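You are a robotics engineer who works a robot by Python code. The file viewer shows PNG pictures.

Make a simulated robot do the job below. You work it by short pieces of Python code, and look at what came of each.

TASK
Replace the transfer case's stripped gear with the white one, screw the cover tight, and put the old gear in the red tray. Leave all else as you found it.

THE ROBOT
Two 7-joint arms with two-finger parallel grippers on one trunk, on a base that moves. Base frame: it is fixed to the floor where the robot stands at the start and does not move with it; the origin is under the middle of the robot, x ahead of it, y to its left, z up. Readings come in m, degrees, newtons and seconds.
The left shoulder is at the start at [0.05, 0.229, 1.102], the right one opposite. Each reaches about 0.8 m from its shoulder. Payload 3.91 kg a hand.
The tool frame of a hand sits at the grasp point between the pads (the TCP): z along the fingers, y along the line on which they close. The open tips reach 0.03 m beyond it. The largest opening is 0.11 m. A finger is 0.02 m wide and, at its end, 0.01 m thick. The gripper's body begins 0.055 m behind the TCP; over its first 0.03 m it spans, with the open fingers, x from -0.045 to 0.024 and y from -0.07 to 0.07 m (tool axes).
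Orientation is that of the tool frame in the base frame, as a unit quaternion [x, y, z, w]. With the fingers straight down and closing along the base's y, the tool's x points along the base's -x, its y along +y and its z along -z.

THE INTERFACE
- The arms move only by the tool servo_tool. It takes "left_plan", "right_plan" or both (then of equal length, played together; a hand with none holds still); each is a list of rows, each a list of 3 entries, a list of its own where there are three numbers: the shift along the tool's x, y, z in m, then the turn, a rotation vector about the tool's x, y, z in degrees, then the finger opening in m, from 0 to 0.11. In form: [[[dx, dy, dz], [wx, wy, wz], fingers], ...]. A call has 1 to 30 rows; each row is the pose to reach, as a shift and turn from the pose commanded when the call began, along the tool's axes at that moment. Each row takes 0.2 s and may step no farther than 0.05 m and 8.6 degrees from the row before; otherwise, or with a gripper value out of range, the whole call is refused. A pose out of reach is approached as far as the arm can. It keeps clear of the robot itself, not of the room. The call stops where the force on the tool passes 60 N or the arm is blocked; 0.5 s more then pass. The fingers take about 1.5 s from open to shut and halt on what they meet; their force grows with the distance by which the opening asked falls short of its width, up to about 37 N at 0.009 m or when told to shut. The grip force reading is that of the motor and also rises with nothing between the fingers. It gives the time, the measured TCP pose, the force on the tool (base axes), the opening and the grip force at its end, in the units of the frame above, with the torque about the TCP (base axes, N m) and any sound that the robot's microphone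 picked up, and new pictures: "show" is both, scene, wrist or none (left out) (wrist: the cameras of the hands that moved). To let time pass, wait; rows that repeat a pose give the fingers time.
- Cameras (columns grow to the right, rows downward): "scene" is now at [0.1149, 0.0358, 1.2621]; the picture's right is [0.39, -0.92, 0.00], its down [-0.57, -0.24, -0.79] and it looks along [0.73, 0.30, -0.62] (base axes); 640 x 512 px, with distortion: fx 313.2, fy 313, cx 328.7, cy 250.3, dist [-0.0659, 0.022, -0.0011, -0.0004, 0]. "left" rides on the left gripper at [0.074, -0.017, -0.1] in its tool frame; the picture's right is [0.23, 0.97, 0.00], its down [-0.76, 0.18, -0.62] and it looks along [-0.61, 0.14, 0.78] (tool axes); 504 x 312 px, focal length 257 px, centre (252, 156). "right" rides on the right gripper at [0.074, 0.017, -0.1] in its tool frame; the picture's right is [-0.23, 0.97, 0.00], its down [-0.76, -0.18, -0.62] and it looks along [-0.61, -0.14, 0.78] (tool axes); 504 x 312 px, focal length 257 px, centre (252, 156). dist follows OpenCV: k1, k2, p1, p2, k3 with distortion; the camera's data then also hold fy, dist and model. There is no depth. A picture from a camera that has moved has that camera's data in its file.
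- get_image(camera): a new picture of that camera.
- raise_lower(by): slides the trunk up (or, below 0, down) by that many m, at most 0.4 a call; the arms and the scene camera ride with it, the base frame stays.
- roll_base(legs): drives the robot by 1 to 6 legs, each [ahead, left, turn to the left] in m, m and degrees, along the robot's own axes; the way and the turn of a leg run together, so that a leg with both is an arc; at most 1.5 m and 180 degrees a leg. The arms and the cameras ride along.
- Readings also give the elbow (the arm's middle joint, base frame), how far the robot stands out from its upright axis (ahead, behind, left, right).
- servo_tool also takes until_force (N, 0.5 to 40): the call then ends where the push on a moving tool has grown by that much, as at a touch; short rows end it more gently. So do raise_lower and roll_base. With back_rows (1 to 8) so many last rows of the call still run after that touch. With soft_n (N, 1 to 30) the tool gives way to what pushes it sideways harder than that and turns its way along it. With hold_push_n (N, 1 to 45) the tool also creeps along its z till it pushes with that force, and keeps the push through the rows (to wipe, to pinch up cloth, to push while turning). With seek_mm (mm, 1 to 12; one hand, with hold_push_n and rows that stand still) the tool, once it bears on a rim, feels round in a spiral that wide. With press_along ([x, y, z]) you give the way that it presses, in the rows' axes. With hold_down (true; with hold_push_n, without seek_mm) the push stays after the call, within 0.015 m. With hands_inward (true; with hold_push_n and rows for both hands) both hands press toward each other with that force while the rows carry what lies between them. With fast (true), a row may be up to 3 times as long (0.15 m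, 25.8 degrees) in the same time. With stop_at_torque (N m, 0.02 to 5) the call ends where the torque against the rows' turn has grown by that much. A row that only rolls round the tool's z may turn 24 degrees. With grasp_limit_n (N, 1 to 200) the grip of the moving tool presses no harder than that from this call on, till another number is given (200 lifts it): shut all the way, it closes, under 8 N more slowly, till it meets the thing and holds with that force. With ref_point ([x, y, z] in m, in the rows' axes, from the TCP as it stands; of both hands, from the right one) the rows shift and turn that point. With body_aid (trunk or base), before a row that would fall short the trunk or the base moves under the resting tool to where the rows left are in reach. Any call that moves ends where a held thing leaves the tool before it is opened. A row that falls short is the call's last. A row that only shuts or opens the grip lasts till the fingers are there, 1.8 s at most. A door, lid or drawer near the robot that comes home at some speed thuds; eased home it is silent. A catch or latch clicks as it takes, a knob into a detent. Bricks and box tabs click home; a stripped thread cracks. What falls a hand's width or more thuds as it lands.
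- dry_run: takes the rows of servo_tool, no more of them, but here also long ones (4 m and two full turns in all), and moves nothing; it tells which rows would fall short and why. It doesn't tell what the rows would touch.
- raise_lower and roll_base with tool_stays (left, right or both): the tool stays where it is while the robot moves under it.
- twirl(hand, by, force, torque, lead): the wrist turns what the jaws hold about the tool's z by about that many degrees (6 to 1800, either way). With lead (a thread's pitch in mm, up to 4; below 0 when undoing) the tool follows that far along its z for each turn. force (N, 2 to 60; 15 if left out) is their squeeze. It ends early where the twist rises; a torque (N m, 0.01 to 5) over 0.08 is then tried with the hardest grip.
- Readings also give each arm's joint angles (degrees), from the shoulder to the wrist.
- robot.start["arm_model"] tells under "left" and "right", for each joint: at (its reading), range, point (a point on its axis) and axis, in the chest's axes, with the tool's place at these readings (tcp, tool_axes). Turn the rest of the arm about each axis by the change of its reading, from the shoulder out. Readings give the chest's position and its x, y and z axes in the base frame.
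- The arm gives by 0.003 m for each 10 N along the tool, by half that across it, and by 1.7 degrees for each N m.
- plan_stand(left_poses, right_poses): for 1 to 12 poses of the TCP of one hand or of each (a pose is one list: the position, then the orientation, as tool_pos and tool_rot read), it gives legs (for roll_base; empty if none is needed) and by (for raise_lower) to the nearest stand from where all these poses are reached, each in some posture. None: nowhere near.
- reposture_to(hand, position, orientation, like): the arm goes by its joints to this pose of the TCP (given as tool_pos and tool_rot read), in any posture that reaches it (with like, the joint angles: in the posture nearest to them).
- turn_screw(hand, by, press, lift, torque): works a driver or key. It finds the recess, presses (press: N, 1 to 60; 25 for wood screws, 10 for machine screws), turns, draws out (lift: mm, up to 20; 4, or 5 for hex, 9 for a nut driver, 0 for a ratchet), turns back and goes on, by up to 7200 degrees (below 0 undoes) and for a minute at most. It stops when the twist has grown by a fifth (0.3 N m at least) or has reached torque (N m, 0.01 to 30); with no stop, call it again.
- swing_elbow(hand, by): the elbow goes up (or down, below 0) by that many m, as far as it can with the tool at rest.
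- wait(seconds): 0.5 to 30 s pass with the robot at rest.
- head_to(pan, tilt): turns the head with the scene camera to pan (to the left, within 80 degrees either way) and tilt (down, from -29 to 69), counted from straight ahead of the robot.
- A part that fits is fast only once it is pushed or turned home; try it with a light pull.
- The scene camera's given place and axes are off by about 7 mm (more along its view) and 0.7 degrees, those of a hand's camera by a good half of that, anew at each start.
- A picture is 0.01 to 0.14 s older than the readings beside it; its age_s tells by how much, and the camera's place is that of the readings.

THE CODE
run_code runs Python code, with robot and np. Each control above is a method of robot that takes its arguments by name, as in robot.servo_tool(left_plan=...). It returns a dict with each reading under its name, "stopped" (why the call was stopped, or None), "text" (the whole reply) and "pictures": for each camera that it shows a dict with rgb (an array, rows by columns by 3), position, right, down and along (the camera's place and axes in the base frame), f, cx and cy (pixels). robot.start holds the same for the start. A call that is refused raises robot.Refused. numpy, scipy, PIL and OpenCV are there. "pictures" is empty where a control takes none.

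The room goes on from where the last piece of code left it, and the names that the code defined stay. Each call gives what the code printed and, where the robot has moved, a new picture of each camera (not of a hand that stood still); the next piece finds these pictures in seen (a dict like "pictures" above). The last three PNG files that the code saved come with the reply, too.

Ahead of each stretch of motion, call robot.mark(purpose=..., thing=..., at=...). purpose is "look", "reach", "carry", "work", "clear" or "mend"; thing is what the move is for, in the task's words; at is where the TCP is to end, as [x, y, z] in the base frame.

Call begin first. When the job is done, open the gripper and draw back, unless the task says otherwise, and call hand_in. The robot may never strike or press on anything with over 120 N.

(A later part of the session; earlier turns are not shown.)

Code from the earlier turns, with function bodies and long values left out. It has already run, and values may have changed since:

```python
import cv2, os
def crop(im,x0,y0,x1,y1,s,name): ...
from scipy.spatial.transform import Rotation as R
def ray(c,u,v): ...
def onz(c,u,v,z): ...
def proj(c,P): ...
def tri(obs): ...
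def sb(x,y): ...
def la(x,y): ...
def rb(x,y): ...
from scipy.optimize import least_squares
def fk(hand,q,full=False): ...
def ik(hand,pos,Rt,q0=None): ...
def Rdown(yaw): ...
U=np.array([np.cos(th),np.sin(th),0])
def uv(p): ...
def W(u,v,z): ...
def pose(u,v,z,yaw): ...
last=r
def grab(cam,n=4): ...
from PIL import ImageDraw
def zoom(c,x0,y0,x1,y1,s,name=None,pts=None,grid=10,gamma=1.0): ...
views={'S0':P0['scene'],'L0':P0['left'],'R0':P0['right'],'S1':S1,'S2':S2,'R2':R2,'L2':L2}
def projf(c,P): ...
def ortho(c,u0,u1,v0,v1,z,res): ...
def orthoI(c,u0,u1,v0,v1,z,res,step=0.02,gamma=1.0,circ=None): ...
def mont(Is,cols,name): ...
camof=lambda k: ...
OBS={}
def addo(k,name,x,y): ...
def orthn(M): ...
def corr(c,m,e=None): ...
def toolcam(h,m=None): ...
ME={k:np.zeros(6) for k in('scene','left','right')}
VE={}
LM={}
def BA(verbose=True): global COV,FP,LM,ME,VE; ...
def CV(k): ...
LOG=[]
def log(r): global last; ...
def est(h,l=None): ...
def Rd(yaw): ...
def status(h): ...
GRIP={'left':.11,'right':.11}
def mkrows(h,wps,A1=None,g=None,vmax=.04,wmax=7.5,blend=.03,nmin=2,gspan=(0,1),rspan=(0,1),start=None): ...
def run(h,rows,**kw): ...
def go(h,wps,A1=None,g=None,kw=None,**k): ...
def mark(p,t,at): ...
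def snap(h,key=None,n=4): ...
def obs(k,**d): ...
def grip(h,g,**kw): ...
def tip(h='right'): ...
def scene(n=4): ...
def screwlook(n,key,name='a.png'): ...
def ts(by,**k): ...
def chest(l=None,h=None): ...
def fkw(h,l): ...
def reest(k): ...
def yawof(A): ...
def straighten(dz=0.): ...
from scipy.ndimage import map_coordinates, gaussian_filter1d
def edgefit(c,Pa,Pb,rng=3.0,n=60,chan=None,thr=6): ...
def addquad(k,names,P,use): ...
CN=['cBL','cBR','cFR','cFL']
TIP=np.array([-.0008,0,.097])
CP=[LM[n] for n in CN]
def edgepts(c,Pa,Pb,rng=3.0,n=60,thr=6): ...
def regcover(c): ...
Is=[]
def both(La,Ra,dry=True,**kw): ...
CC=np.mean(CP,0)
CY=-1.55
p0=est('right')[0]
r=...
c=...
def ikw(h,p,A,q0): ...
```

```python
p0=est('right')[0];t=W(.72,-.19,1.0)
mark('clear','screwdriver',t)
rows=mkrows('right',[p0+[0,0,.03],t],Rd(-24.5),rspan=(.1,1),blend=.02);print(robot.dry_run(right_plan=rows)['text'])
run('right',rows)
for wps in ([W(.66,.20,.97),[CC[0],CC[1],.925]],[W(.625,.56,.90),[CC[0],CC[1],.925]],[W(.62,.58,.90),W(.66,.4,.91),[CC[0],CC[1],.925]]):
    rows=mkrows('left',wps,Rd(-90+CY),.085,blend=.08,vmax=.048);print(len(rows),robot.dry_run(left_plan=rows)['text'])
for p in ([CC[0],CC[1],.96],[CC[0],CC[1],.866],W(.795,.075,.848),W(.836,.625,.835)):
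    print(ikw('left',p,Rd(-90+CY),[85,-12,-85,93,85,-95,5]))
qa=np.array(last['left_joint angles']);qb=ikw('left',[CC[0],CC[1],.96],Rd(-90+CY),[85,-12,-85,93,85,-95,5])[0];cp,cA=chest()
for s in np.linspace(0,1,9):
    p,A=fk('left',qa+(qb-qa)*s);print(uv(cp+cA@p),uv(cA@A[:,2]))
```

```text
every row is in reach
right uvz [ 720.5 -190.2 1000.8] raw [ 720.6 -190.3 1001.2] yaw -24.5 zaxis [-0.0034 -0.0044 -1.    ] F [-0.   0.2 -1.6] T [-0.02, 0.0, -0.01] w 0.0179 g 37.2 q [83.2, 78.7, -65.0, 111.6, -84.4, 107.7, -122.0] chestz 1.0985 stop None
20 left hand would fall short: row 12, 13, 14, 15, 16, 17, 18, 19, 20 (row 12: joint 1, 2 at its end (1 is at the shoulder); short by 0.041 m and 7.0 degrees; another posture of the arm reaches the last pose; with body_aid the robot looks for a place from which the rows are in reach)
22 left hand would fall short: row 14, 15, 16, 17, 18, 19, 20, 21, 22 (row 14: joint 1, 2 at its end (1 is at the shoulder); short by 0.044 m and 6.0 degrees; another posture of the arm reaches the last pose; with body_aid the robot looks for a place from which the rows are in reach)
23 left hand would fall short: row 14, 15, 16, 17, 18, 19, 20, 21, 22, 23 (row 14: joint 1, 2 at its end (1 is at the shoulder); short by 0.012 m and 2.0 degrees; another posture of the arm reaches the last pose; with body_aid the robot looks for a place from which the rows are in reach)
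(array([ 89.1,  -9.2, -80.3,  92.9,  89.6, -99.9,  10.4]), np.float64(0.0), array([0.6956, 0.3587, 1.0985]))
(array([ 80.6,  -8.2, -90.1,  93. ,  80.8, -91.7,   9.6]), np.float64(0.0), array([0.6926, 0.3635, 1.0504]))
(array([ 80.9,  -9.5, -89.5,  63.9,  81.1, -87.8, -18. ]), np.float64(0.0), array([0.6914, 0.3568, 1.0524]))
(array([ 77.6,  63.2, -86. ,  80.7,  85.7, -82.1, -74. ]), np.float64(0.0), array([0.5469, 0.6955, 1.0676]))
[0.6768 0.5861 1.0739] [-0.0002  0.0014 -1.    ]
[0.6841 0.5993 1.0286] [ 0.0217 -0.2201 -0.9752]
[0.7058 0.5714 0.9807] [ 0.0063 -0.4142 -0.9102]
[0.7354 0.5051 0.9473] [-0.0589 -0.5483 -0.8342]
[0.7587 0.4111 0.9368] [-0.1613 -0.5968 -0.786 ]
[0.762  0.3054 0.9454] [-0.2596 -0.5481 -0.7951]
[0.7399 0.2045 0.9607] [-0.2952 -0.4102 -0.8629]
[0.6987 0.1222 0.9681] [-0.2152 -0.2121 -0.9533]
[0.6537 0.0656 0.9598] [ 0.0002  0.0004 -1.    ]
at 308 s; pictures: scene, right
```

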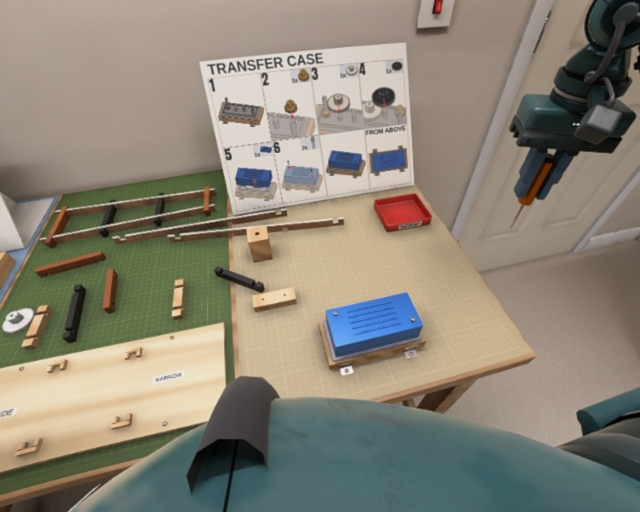

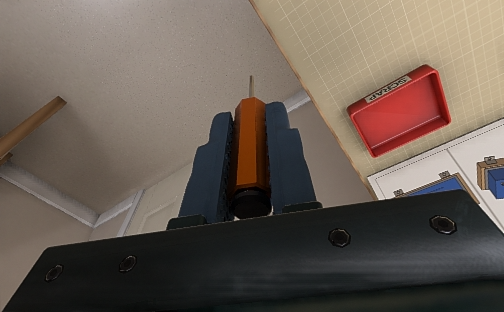

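```python
snap('right','R15');SC_loose=scene(12)
mark('reach','cover',[CC[0],CC[1],.866])
r=log(robot.reposture_to(hand='left',position=[float(CC[0]),float(CC[1]),.955],orientation=[float(x) for x in R.from_matrix(Rd(-90+CY)).as_quat()],like=[89,-9,-80,93,90,-100,10]))
status('left')
c=snap('left','L3');print(regcover(c)[1])
orthoI(c,.60,.71,-.015,.145,.8578,.00012,.005).save('b.png')
```

```text
Traceback (most recent call last):
  File "code30", line 4, in <module>
    r=log(robot.reposture_to(hand='left',position=[float(CC[0]),float(CC[1]),.955],orientation=[float(x) for x in R.from_matrix(Rd(-90+CY)).as_quat()],like=[89,-9,-80,93,90,-100,10]))
          ~~~~~~~~~~~~~~~~~~^^^^^^^^^^^^^^^^^^^^^^^^^^^^^^^^^^^^^^^^^^^^^^^^^^^^^^^^^^^^^^^^^^^^^^^^^^^^^^^^^^^^^^^^^^^^^^^^^^^^^^^^^^^^^^^^^^^^^^^^^^^^^^^^^^^^^^^^^^^^^^^^^^^^^^^^^^
Refused: it found no way there; nothing moved
at 308 s; pictures: scene
```

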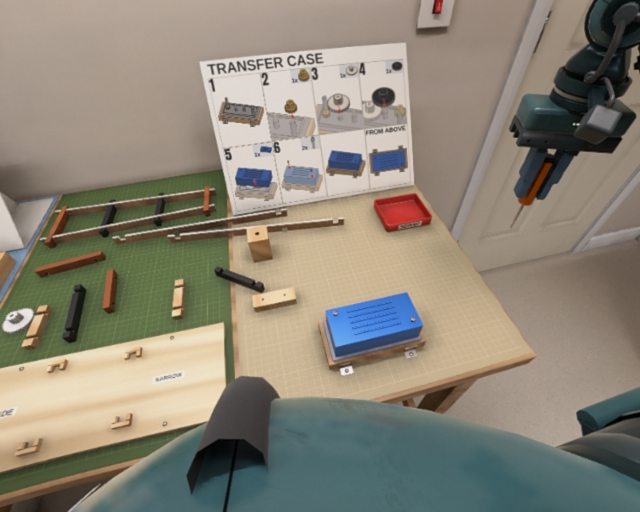

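```python
for p,yaw in (([CC[0],CC[1],1.0],-90+CY),(W(.67,.16,1.0),-85),(W(.69,.28,1.0),-65),(W(.70,.40,1.02),-45)):
    q=ikw('left',p,Rd(yaw),[85,10,-75,100,85,-100,5]);print(q)
    try:
        r=log(robot.reposture_to(hand='left',position=[float(x) for x in p],orientation=[float(x) for x in R.from_matrix(Rd(yaw)).as_quat()],like=[float(x) for x in q[0]]))
        status('left');break
    except robot.Refused as e: print(e)
rows=mkrows('left',[[CC[0],CC[1],.93]],Rd(-90+CY),.085);print(robot.dry_run(left_plan=rows)['text'])
rows=mkrows('left',[[CC[0],CC[1],.93],[CC[0],CC[1],.866]],Rd(-90+CY),.085,rspan=(0,.7));print(robot.dry_run(left_plan=rows)['text'])
```

```text
(array([  90.8,  -10.5,  -74.4,   91.1,   91.2, -105.4,   10.3]), np.float64(0.0), array([0.6939, 0.3524, 1.1097]))
left uvz [653.9  66.7 999.2] raw [653.9  66.7 999.2] yaw -91.5 zaxis [-0.0004 -0.0028 -1.    ] F [-0.   0.2  0.4] T [-0.03, 0.02, 0.0] w 0.1102 g 0.0 q [93.7, -9.7, -76.8, 91.2, 94.0, -102.3, 10.2] chestz 1.1006 stop None
every row is in reach
every row is in reach
at 313 s; pictures: scene, left
```

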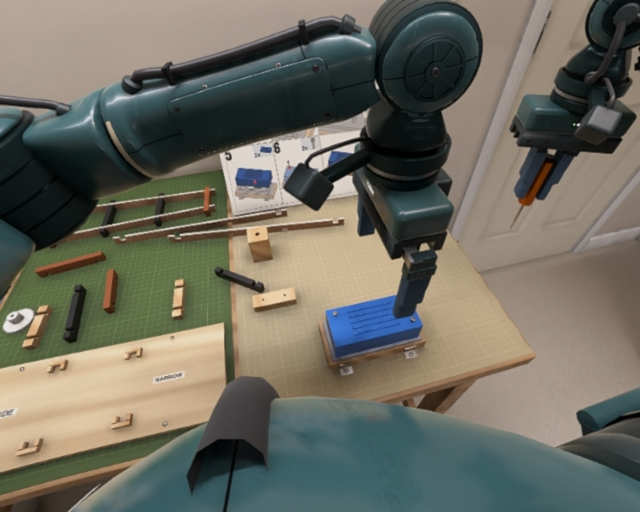

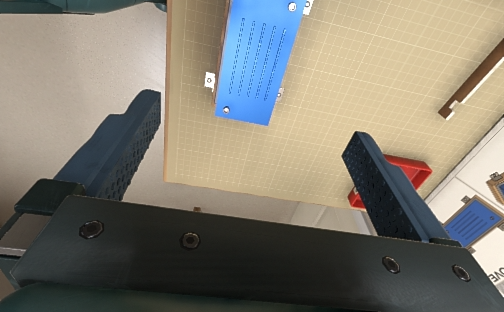

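```python
c=snap('left','L3');s=regcover(c)[1];print(s)
addquad('L3',CN,CP,[1,2])
p,A=est('left')
G=np.array([CC[0],CC[1],.864])
if np.abs(s).max()<4:
    go('left',[G],Rd(-90+CY),.078,start=(p+np.r_[s,0]*.0005,A),vmax=.035)
    c=snap('left','L4');print(regcover(c)[1])
    mont([orthoI(corr(views[k],ME['left']),.61,.70,-.015,.145,.8578,.00013,.005) for k in('L3','L4')],1,'b.png')
```

```text
[ 0.8878 -1.2722]
L3 cBR 53 60 [-0.4 -1.1]
L3 cFR 60 46 [-1.6 -1.6]
left uvz [653.8  65.2 864.1] raw [654.   64.6 864.7] yaw -91.6 zaxis [-0.0031  0.0011 -1.    ] F [-0.3  0.5  0.6] T [0.02, -0.02, 0.02] w 0.0779 g 0.1 q [82.3, -8.4, -91.9, 92.8, 82.6, -89.7, 9.8] chestz 1.1008 stop None
[-0.9922  0.4744]
at 314 s; pictures: scene, left, b.png
```

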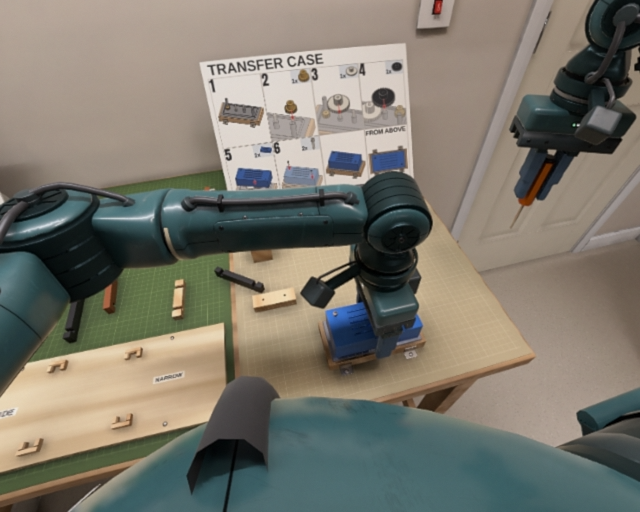

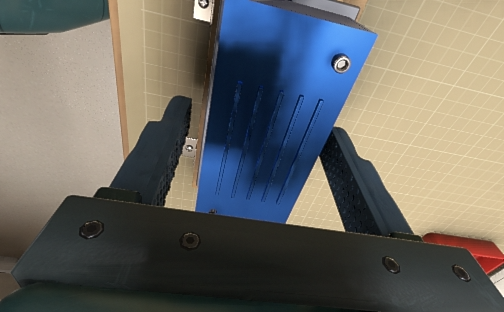

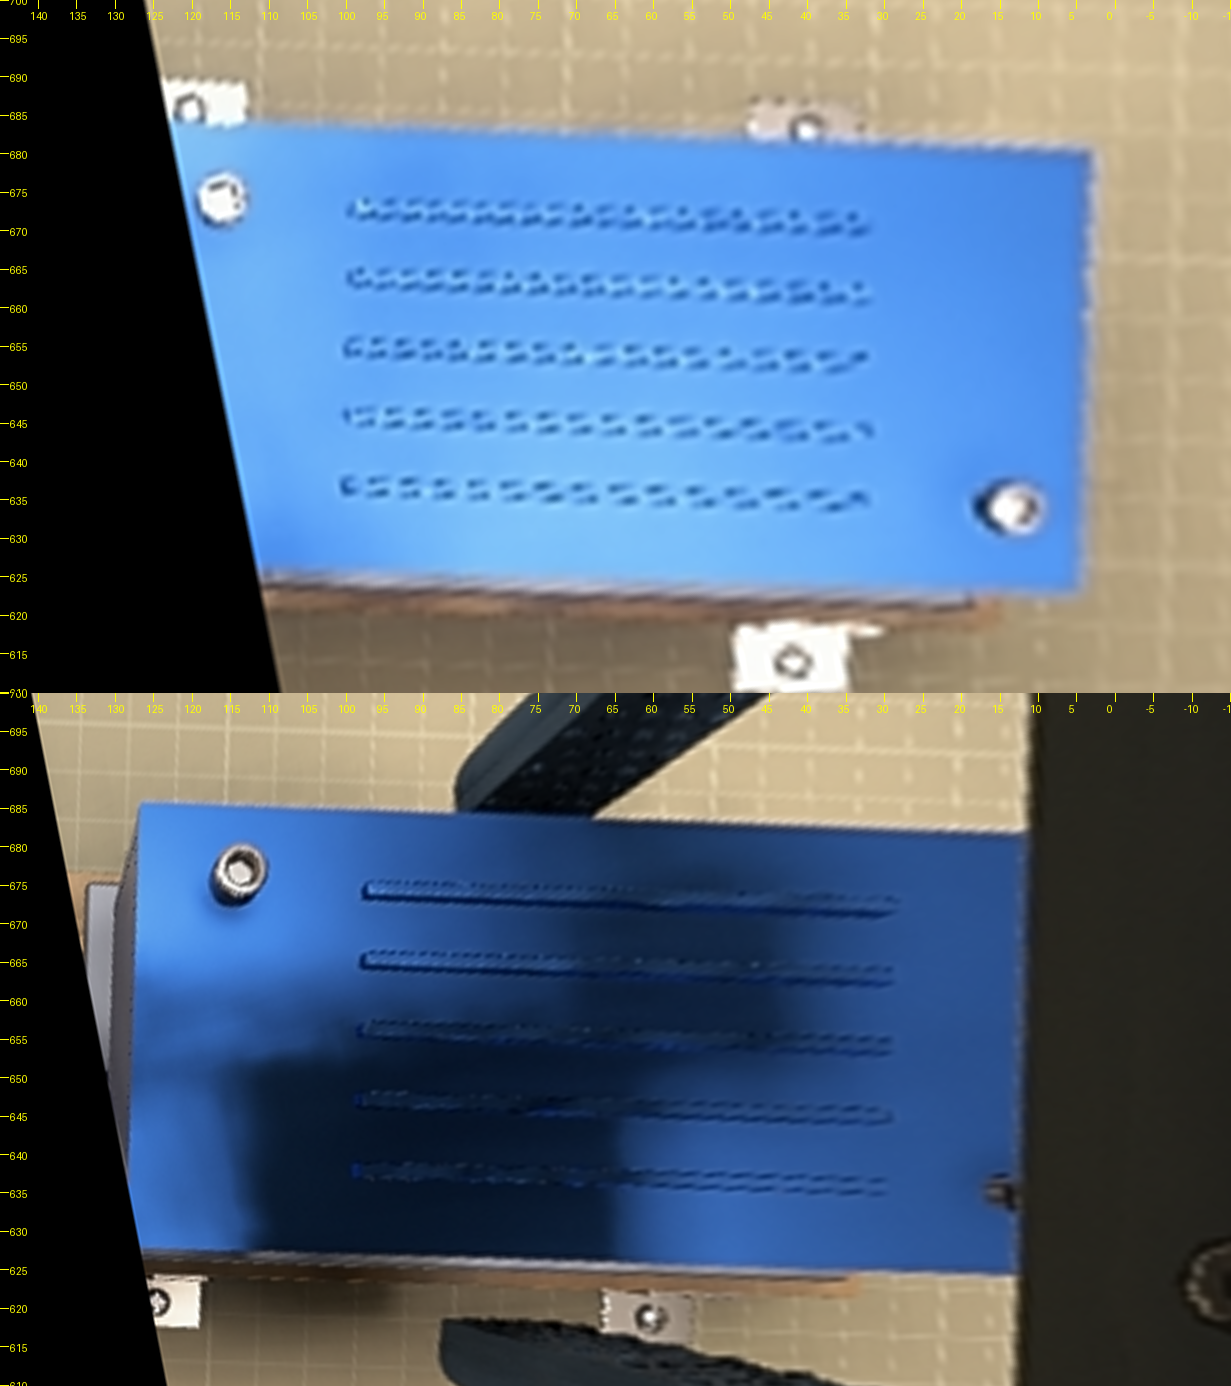

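```python
addquad('L4',CN,CP,[0])
def rel(h,d,g=None,n=1,rv=(0,0,0)):
    A=est(h)[1];g=GRIP[h] if g is None else g
    return [[[float(x) for x in A.T@np.array(d)*k/n],[float(x)*k/n for x in rv],float(g)] for k in range(1,n+1)]
rows=rel('left',U*.001,.07);rows.append([rows[0][0],[0,0,0],0.])
run('left',rows,grasp_limit_n=25)
COV_POSE=est('left');COV_LOG=LOG[-1];c=snap('left','L5',8);print(regcover(c)[1])
mark('carry','cover',W(.795,.075,.846))
r=run('left',rel('left',[0,0,.012],n=8),until_force=6);print(r['text'].split('head pan, tilt')[1])
c=snap('left','L6')
s=scene();zoom(s,300,270,440,385,8,'a.png')
mont([zoom(views[k],290,0,400,100,6) for k in('L5','L6')],2,'b.png')
```

```text
L4 cBL 41 58 [1.5 2.9]
left uvz [654.   65.4 864.8] raw [653.7  66.5 865.1] yaw -91.7 zaxis [ 0.0012  0.0001 -1.    ] F [-0.4 -0.7  0.5] T [0.03, 0.08, 0.0] w 0.0577 g 21.4 q [82.4, -8.5, -91.9, 92.8, 82.4, -89.7, 9.8] chestz 1.1009 stop None
[-0.6563  0.183 ]
left uvz [654.9  66.2 876.7] raw [655.1  66.3 876.8] yaw -91.6 zaxis [ 0.0021  0.0014 -1.    ] F [-0.3  0.3 -1.4] T [0.03, 0.0, 0.02] w 0.0576 g 21.8 q [83.4, -8.4, -90.6, 93.1, 83.4, -90.9, 9.9] chestz 1.1008 stop None
: [-15.0, 48.1]
at 317 s; pictures: scene, left, a.png, b.png
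```

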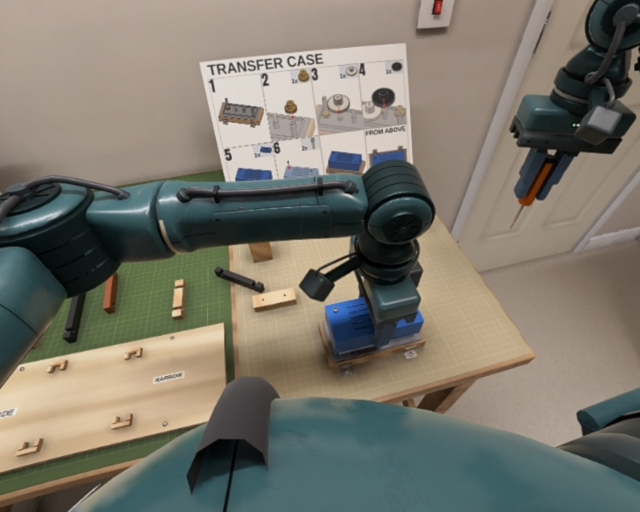

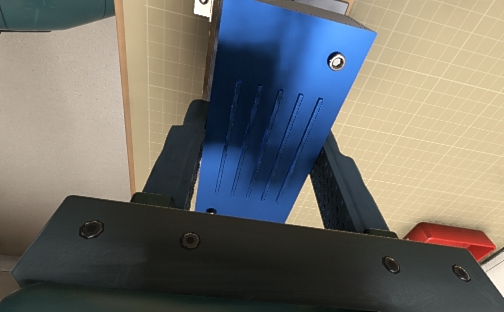

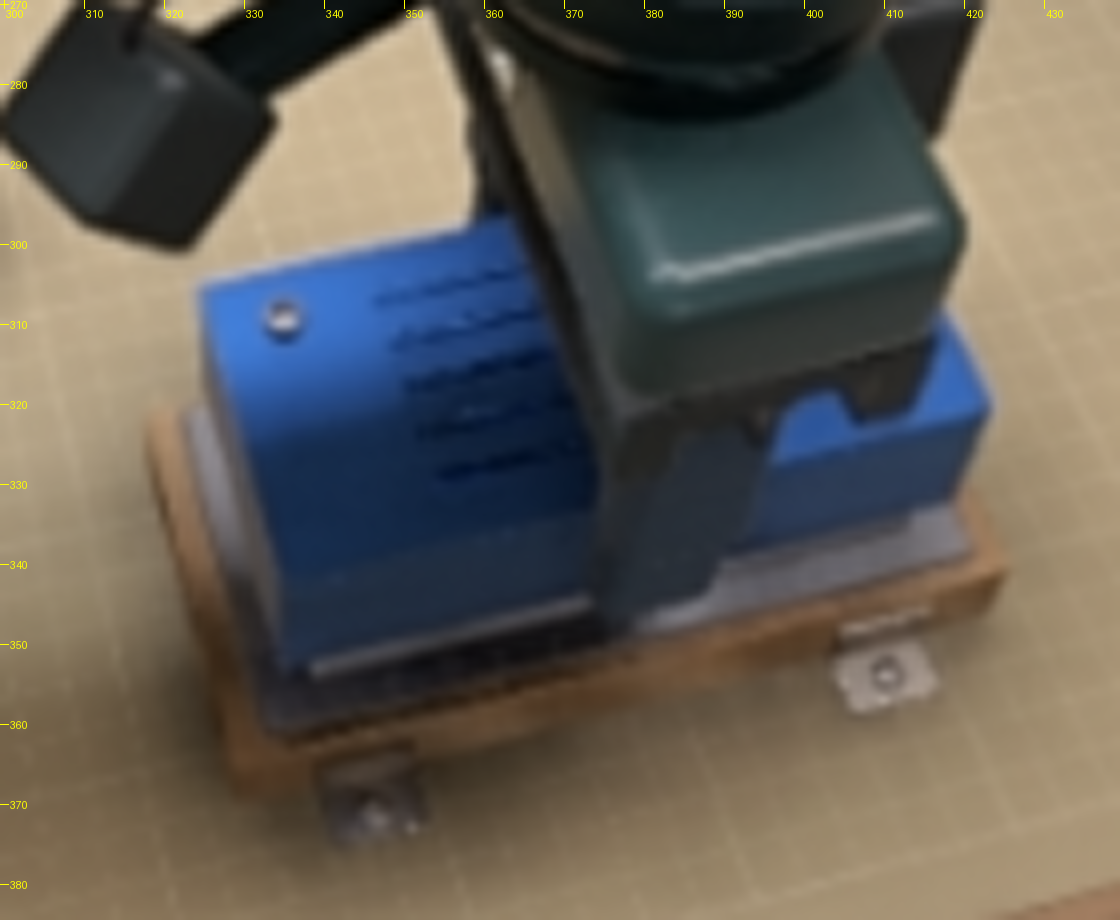

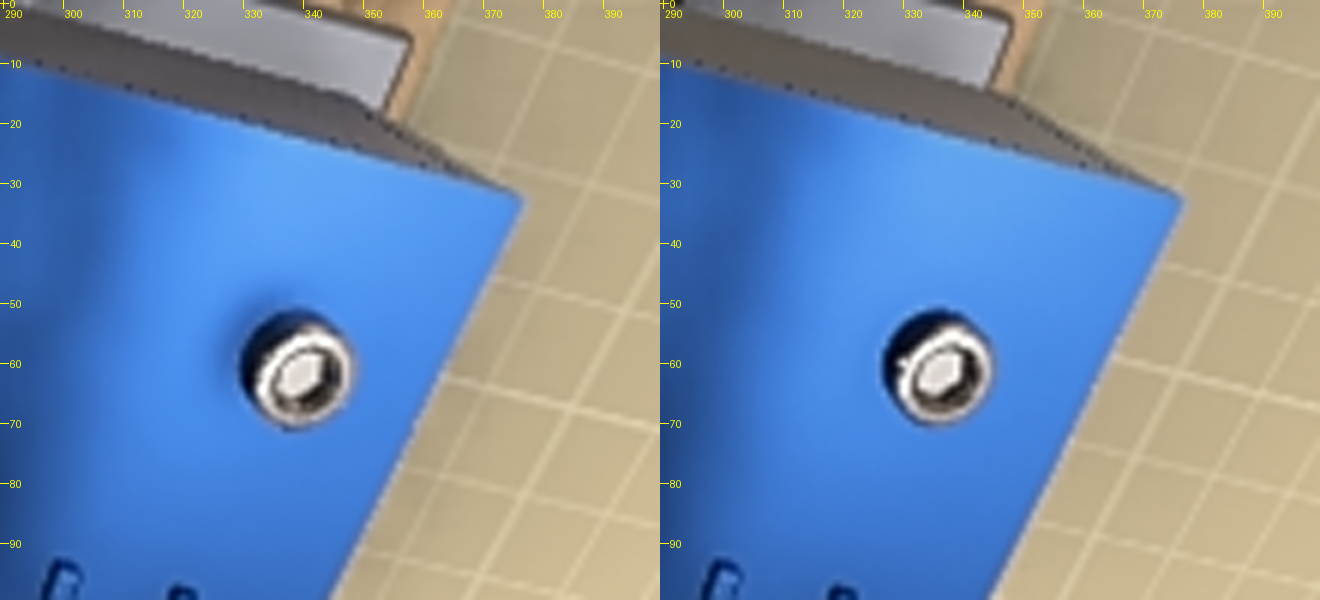

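```python
def zat(c,u,v,P):
    o,d=ray(c,u,v);t=(P[:2]-o[:2])@d[:2]/(d[:2]@d[:2]);return (o+t*d)[2]
zb=zat(CV('S2'),335.3,356.7,LM['cFL']);print('cover bottom',zb)
c=regcover(corr(views['L5'],ME['left']))[0];print(zat(c,346,14.5,LM['cBL']))
p0=est('left')[0];PARK=W(.795,.075,.846)
go('left',[[p0[0],p0[1],.935],[PARK[0],PARK[1],.935],[PARK[0],PARK[1],.856]],Rd(-90+CY),blend=.02,vmax=.025)
r=run('left',rel('left',[0,0,-.018],n=12),until_force=2.5);print(r['text'].split('head pan, tilt')[1])
s=scene(8);zoom(s,300,270,440,385,8,'a.png')
```

```text
cover bottom 0.8276522327034836
0.8197940008234819
left uvz [795.8  74.5 855.7] raw [796.1  74.3 855.3] yaw -91.6 zaxis [ 0.0002 -0.0003 -1.    ] F [ 0.5  0.4 -1.9] T [0.03, -0.01, 0.01] w 0.0576 g 21.6 q [82.4, -9.7, -90.1, 63.9, 82.7, -87.8, -17.8] chestz 1.101 stop None
left uvz [795.2  74.  841.3] raw [794.6  73.  842.1] yaw -91.5 zaxis [-0.0006 -0.0001 -1.    ] F [ 0.5 -1.1 -0.6] T [-0.02, 0.04, -0.06] w 0.0576 g 21.9 q [80.8, -9.9, -90.9, 63.2, 81.6, -86.6, -18.1] chestz 1.1009 stop stopped in row 12 (left hand): the force on the tool changed by as much as was asked; the commanded pose now lies on the row's line, as far along as the tool got
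: [-15.0, 48.1]
stopped in row 12 (left hand): the force on the tool changed by as much as was asked; the commanded pose now lies on the row's line, as far along as the tool got
at 324 s; pictures: scene, left, a.png
```

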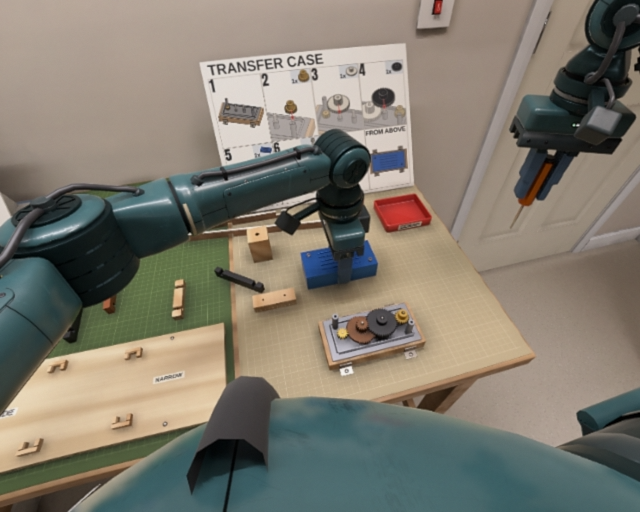

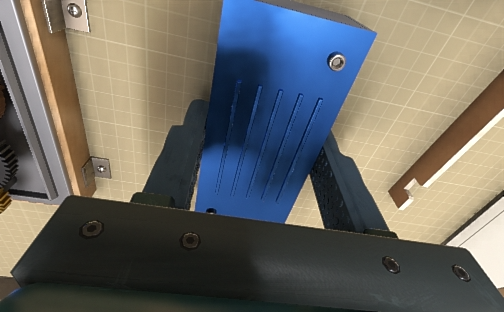

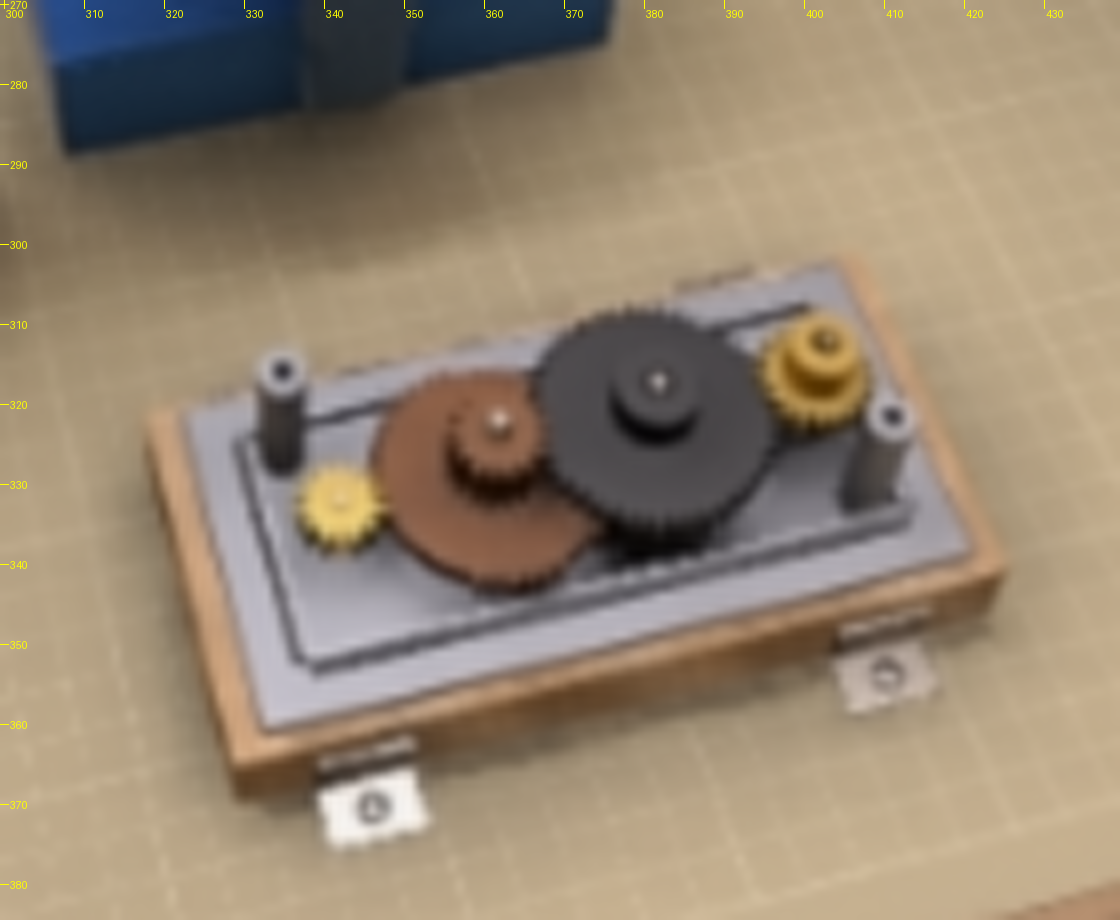

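```python
SC_open=scene(12);snap('left','L7',6)
PARK_POSE=est('left');PARK_LOG=LOG[-1]
mark('clear','cover',PARK_POSE[0]+[0,0,.06])
grip('left',.078)
snap('left','L8',6)
HOLE=W(.8742,.2040,.8537)
Ar=Rd(-24.5);tr=HOLE+[0,0,.016]-Ar@TIP
pl=est('left')[0];tl=LM['gear'].copy();tl[2]=.875
mark('carry','screwdriver',HOLE+[0,0,.045])
r=both(dict(wps=[pl+[0,0,.11],[tl[0],tl[1],.94],tl],A1=Rd(-90),g=.045,gspan=(.3,1),blend=.05,vmax=.048),dict(wps=[tr+[0,0,.025],tr],A1=Ar,blend=.02))
if r:
    cr=snap('right','R16');cl=snap('left','L9')
    q=projf(cl,LM['gear']).astype(int)
    mont([zoom(cr,220,40,285,105,11,pts=[projf(cr,HOLE)]),zoom(cl,q[0]-45,q[1]-50,q[0]+45,q[1]+40,8,pts=[projf(cl,LM['gear'])])],2,'a.png')
```

```text
left uvz [795.   74.  841.5] raw [794.6  73.  842. ] yaw -91.6 zaxis [-0.0008  0.0012 -1.    ] F [-0.1 -0.2 -0.7] T [0.0, 0.02, 0.02] w 0.0777 g 0.1 q [80.8, -9.9, -90.9, 63.2, 81.6, -86.7, -18.2] chestz 1.101 stop None
24 every row is in reach
left uvz [836.4 624.1 874.3] raw [836.4 624.1 874.3] yaw -89.9 zaxis [-0.0044 -0.0009 -1.    ] F [-0.8 -0.1 -0.2] T [-0.01, -0.02, -0.01] w 0.0469 g 0.1 q [81.7, 64.1, -84.2, 82.2, 86.7, -88.0, -71.9] chestz 1.0966 stop None
right uvz [873.5 204.6 966.2] raw [873.8 204.9 965.7] yaw -24.6 zaxis [ 0.0049  0.0023 -1.    ] F [-0.9 -0.1 -0.4] T [0.01, -0.02, 0.0] w 0.0179 g 37.1 q [93.3, 5.6, -83.6, 64.4, -90.1, 97.3, -96.5] chestz 1.0966 stop None
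at 330 s; pictures: scene, right, left, a.png
```

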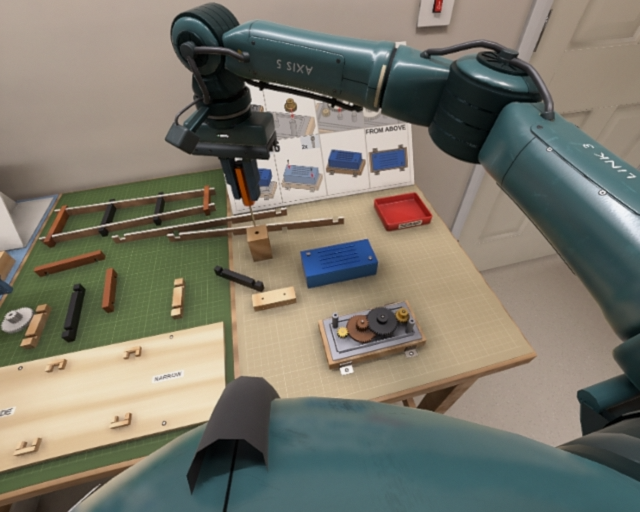

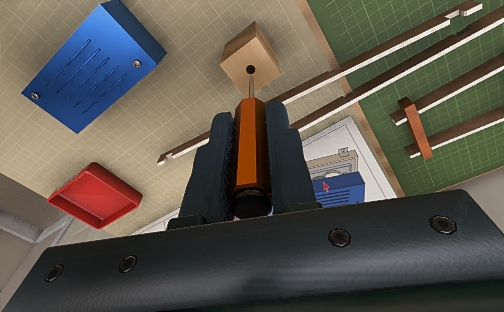

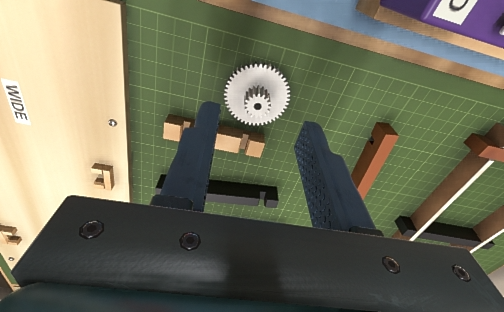

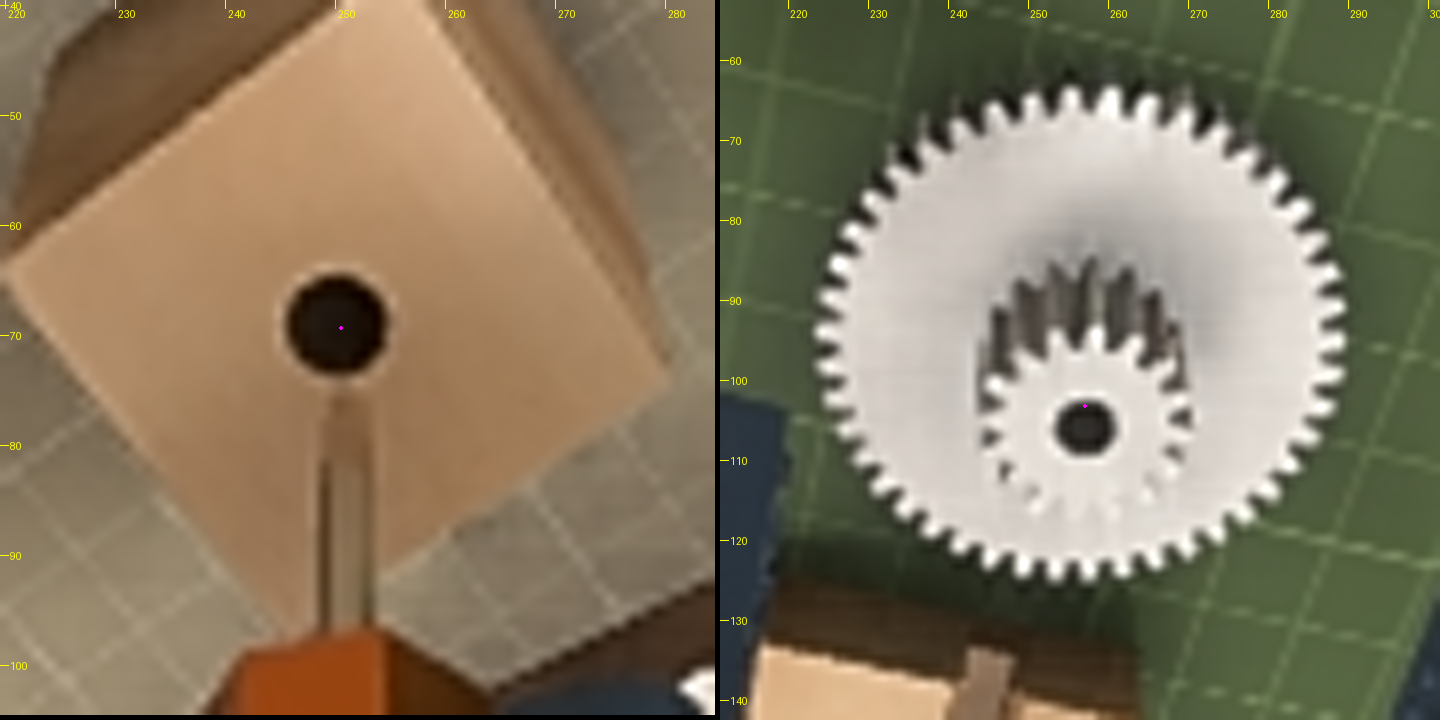

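```python
t=HOLE-Ar@TIP;t[2]=.906
go('right',[t],Ar,vmax=.012,kw=dict(until_force=6))
if last['stopped'] is None:
    r=run('right',rel('right',[0,0,-.010],n=8),until_force=2.5)
DRV2_POSE=est('right')
if DRV2_POSE[0][2]<.9015:
    mark('clear','screwdriver',DRV2_POSE[0]+[0,0,.08])
    grip('right',.04)
    p0=est('right')[0];t=W(.6535,.046,.915)
    mark('reach','black gear',W(.6535,.046,.872))
    go('right',[p0+[0,0,.092],t+[0,0,.06],t],Rd(-90+CY),.032,rspan=(.22,.9),gspan=(.4,1),blend=.022)
    c=snap('right','R17',8)
    zoom(c,190,20,320,170,8,'a.png',gamma=.8)
    orthoI(c,.615,.695,-.005,.135,.84,.0001,.005,gamma=.8).save('b.png')
```

```text
right uvz [872.8 204.1 906.5] raw [873.3 204.1 907.1] yaw -24.6 zaxis [-0.0025 -0.0002 -1.    ] F [-0.3 -1.3 -0.8] T [0.04, -0.01, 0.0] w 0.0179 g 37.4 q [87.9, 6.1, -86.6, 65.4, -93.1, 92.2, -96.3] chestz 1.0966 stop None
right uvz [873.6 204.  899.3] raw [874.1 202.7 899. ] yaw -24.6 zaxis [-0.0006  0.001  -1.    ] F [0.  0.  0.1] T [-0.04, 0.0, 0.0] w 0.0179 g 37.0 q [87.3, 6.1, -87.0, 65.3, -93.5, 91.4, -96.4] chestz 1.0965 stop stopped in row 8 (right hand): the force on the tool changed by as much as was asked; the commanded pose now lies on the row's line, as far along as the tool got
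right uvz [873.6 204.  899.4] raw [874.1 202.7 899. ] yaw -24.6 zaxis [-0.0006  0.001  -1.    ] F [-0.  -0.1 -0.5] T [-0.03, 0.02, -0.01] w 0.0398 g 0.1 q [87.3, 6.1, -87.0, 65.3, -93.5, 91.4, -96.4] chestz 1.0966 stop None
right uvz [654.2  46.5 913.7] raw [654.6  46.6 914.6] yaw -91.6 zaxis [-0.0018 -0.0004 -1.    ] F [-1.1  0.1 -0.2] T [0.03, 0.01, -0.02] w 0.0308 g 0.1 q [87.1, 49.0, -84.9, 134.6, -89.2, 93.4, -2.9] chestz 1.0966 stop None
at 341 s; pictures: scene, right, a.png, b.png
```

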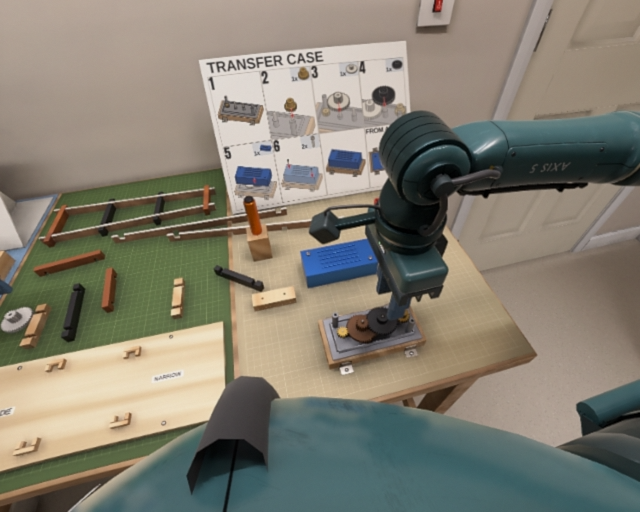

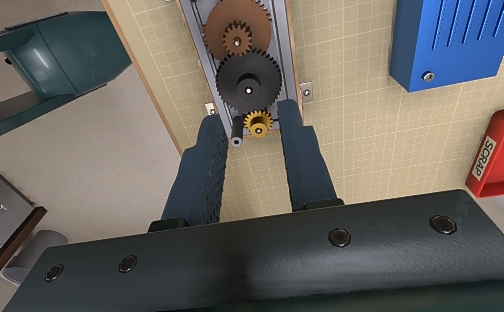

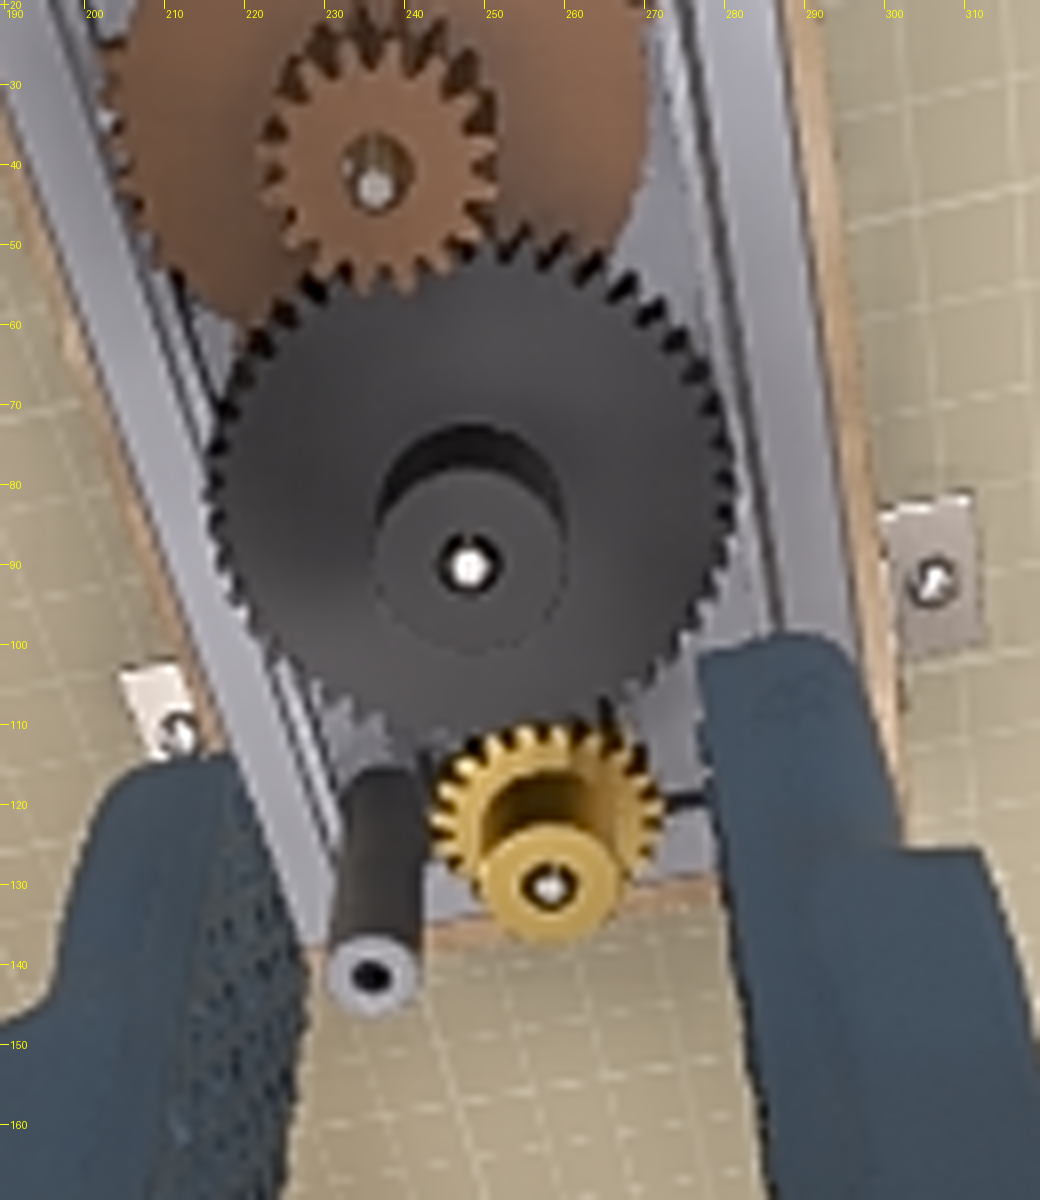

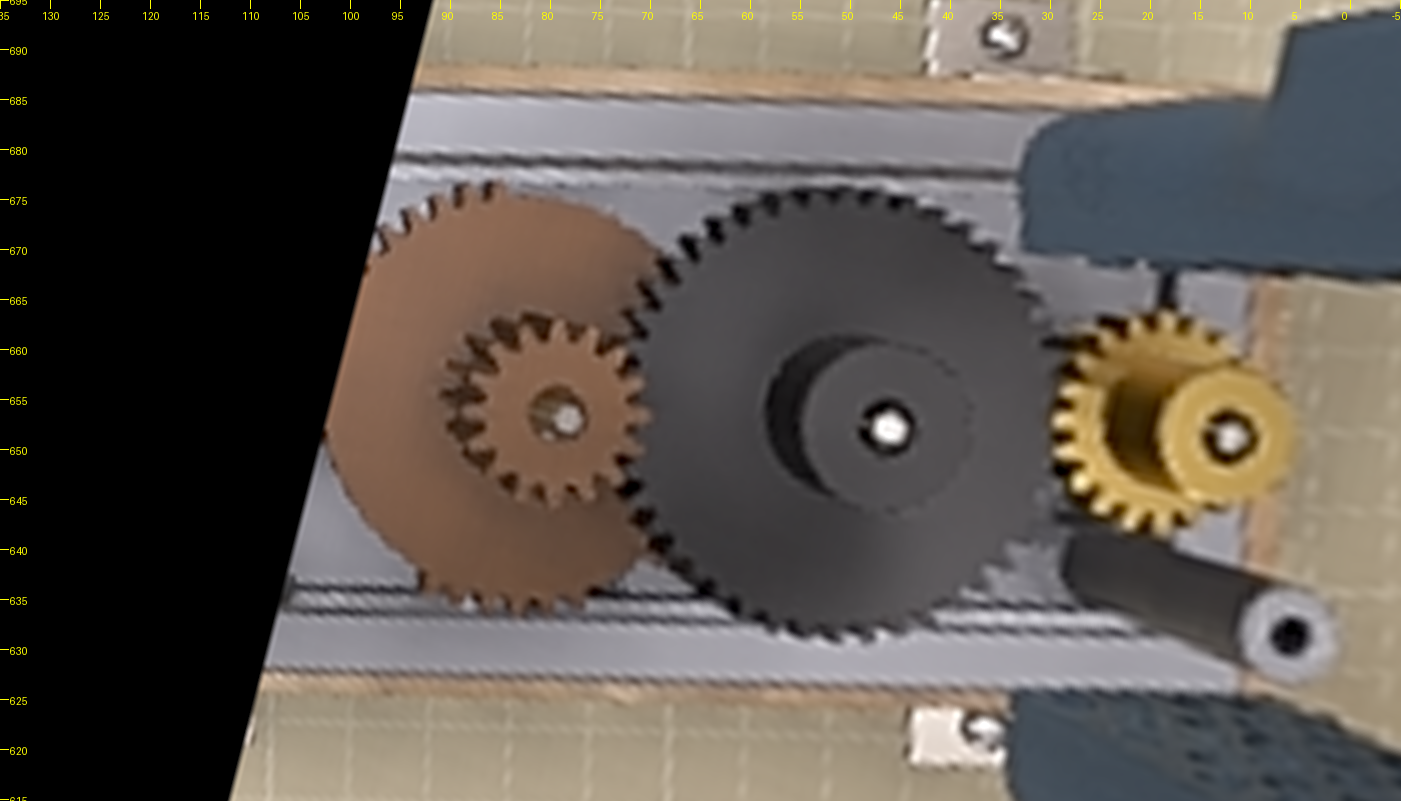

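```python
def addscene(key,c):
    d=dict(views['S2']);d['rgb']=c['rgb'];d['position']=d['position']+c['position']-CV('S2')['position'];views[key]=d
addscene('S5',SC_open)
obs('S5',shB=(381.9,317.1),shO=(361.9,322.1),shG=(402.8,312.3),po2=(411.1,321.4),po1=(334.75,315.9),pin=(342,332.1),brFL=(346.1,370.5),brFR=(410.4,354.0))
obs('R17',shB=(248.1,90.2),shO=(236.4,42.8),shG=(258.2,130.3),po2=(236.0,141.5),brFR=(211.5,111.3),brBR=(306,92.3))
def addortho(k,n,x,y,u1,v1,z,res): OBS[(k,n)]=projf(corr(views[k],ME[camof(k)]),W(u1-y*res,v1-x*res,z))
addortho('R12','brBR',875,718-667,.695,.135,.856,.00012);addortho('R12','brFR',859,1280-667,.695,.135,.856,.00012);addquad('R12',CN,CP,[1,2]);addquad('R14',CN,CP,[2,3])
addortho('L3','brFR',793,662,.70,.145,.8578,.00013);addortho('L3','brBL',190,110,.70,.145,.8578,.00013);addortho('L3','brBR',807,130,.70,.145,.8578,.00013)
addortho('L4','brFR',651,1318-693,.70,.145,.8578,.00013);addortho('L4','brFL',156,1302-693,.70,.145,.8578,.00013)
obs('L9',gear=(257.1,105.8))
for n in('h1','h2','bBR','bFR'):
    q=OBS[('S2',n)];g=lambda k:cv2.getRectSubPix(views[k]['rgb'].mean(2).astype(np.float32),(15,15),tuple(map(float,q)))
    M=np.eye(2,3,dtype=np.float32);cc,M=cv2.findTransformECC(g('S2'),g('S5'),M,cv2.MOTION_TRANSLATION,(3,50,1e-4),None,1);print(n,cc,M[:,2]);OBS[('S5',n)]=q+M[:,2]
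for k in views:
    if 'log' in views[k]: reest(k)
BA()
print(VE['R17'],VE['L9'],VE['L4'])
zoom(CV('S5'),325,298,420,355,14,'a.png',gamma=.7)
```

```text
R12 cBR 15 56 [ 0.9 -0.7]
R12 cFR 56 28 [-0.2 -0.3]
R14 cFR 52 59 [0.6 0.3]
R14 cFL 59 60 [-0.1 -0.4]
h1 0.8919526175137524 [ 0.9246 -0.2804]
h2 0.963437767557804 [-0.1082 -0.3199]
bBR 0.8671741077242965 [-0.5022 -0.6942]
bFR 0.5764556296554467 [0.057  0.1507]
left fing [ 0.1 -0.1 -0.1  0.1 -0.   0.1  0.   0.1]
right fing [ 0.2 -0.1  0.1  0.2 -0.2  0.1  0.1 -0.3]
L0 {'bBR': 0.1, 'bFL': 0.2, 'bFR': 0.3, 'brFL': 0.2, 'h1': 0.1, 'h2': 0.1, 'sc1': 0.2}
L2 {'bBL': 0.0, 'bBR': 0.2, 'gear': 0.1}
L3 {'brBL': 0.2, 'brBR': 0.2, 'brFR': 0.3, 'cBR': 0.1, 'cFR': 0.8}
L4 {'brFL': 0.1, 'brFR': 0.1, 'cBL': 0.2}
L9 {'gear': 0.1}
R0 {'brFL': 0.2}
R10 {'brBL': 0.1, 'brBR': 0.1, 'cBL': 0.1, 'cBR': 0.3, 'cFR': 0.2, 'sc2': 0.2}
R11 {'cBL': 0.0, 'cFL': 0.0}
R12 {'brBR': 0.4, 'brFR': 0.2, 'cBR': 0.6, 'cFR': 0.1}
R14 {'cFL': 0.1, 'cFR': 0.1}
R17 {'brBR': 0.1, 'brFR': 0.2, 'po2': 0.1, 'shB': 0.0, 'shG': 0.1, 'shO': 0.1}
R2 {'brBR': 0.4, 'cap': 0.3, 'h1': 0.3, 'h2': 0.1, 'kFL': 0.1, 'kFR': 0.4, 'kTL': 0.4, 'kTR': 0.2}
R3 {'cap': 0.2, 'kFR': 0.1, 'kTL': 0.4, 'kTR': 0.2}
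R4 {'cap': 0.1, 'kFL': 0.0, 'kFR': 0.2, 'kTL': 0.3, 'kTR': 0.1}
R6 {'brBL': 0.2, 'cBL': 0.2, 'sc1': 0.1}
R7 {'cBL': 0.2}
R8 {'cBL': 0.2}
R9 {'cBL': 0.1}
S0 {'bBL': 0.2, 'bBR': 0.3, 'bFL': 0.1, 'bFR': 0.4, 'brFL': 0.1, 'brFR': 0.2, 'cap': 0.4, 'h1': 0.2, 'h2': 0.1, 'kFL': 0.3, 'kFR': 0.4, 'kTL': 0.8, 'kTR': 0.7, 'sc1': 0.3, 'sc2': 0.0}
S1 {'bBL': 0.1, 'bBR': 0.2, 'bFL': 0.2, 'bFR': 0.1, 'cap': 0.8, 'gear': 0.2, 'h1': 0.2, 'h2': 0.1, 'kFL': 0.5, 'kFR': 0.6, 'kTL': 0.1, 'kTR': 0.3, 'sc1': 0.2, 'sc2': 0.1}
S2 {'bBL': 0.0, 'bBR': 0.3, 'bFR': 0.2, 'brFL': 0.3, 'brFR': 0.1, 'cBL': 0.3, 'cBR': 0.4, 'cFL': 0.1, 'cFR': 0.2, 'cap': 0.4, 'gear': 0.2, 'h1': 0.1, 'h2': 0.0, 'kFL': 0.1, 'kFR': 0.2, 'kTL': 0.4, 'kTR': 0.1, 'sc1': 0.2, 'sc2': 0.3}
S5 {'bBR': 0.3, 'bFR': 0.3, 'brFL': 0.2, 'brFR': 0.1, 'h1': 0.9, 'h2': 0.1, 'po2': 0.2, 'shB': 0.1, 'shG': 0.1, 'shO': 0.3}
scene [-1.415  -1.8489 -3.3802] [ 0.0891 -0.4063  0.9865]
left [-4.6817 -3.1413  1.0284] [0.4232 0.1919 0.657 ]
right [ 0.7712 -2.2665  3.4759] [-0.0681  0.1465 -0.2827]
fp [0.0095 0.0553 0.0298]
bBL [737.8 583.4 807.7] [0.7 1.  1.6]
bBR [731.2 363.1 807.9] [0.7 0.7 1.3]
bFL [611.5 586.5 808.6] [1.  2.2 2.4]
bFR [604.7 366.4 808.9] [0.7 0.9 1.8]
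brBL [698.6 114.6 802. ] [0.4 0.4 1.9]
brBR [695.8  14.3 800.4] [0.4 0.7 1.7]
brFL [612.8 116.7 800.5] [0.4 0.3 1.2]
brFR [609.7  17.1 800.8] [0.3 0.5 1.1]
cBL [684.9 127.8 858.2] [0.3 0.3 1. ]
cBR [681.7   2.  857.8] [0.4 0.6 1.3]
cFL [626.8 129.3 857.5] [0.4 0.4 1.1]
cFR [622.8   3.4 858.2] [0.3 0.4 1. ]
cap [874.  203.7 930.3] [0.8 0.4 1.1]
gear [836.1 624.4 819.2] [0.6 0.6 1.3]
h1 [758.7 215.1 814.1] [0.7 0.5 1.4]
h2 [758.  179.2 813.9] [0.7 0.4 1.4]
kFL [856.  222.2 800.5] [0.7 0.4 1.5]
kFR [855.1 186.7 799.8] [0.7 0.4 1.4]
kTL [856.3 222.6 853.4] [0.7 0.4 1.4]
kTR [855.2 186.4 854.2] [0.7 0.4 1.3]
po2 [635.2  15.  854.1] [0.4 0.8 1.4]
sc1 [673.5 115.9 861. ] [0.4 0.4 1.1]
sc2 [634.4  15.5 861.3] [0.4 0.5 1.1]
shB [654.2  51.4 853. ] [0.4 0.6 1.5]
shG [653.2  19.3 852.2] [0.5 0.8 1.5]
shO [655.   81.1 852.2] [0.4 0.5 1.6]
[ 0.0004 -0.0002  0.0003 -0.0003 -0.0002  0.0002] [-0.0002  0.0001 -0.0001  0.0001  0.0001 -0.    ] [-0.0003 -0.     -0.0004 -0.0001  0.      0.0002]
at 341 s; pictures: a.png
```

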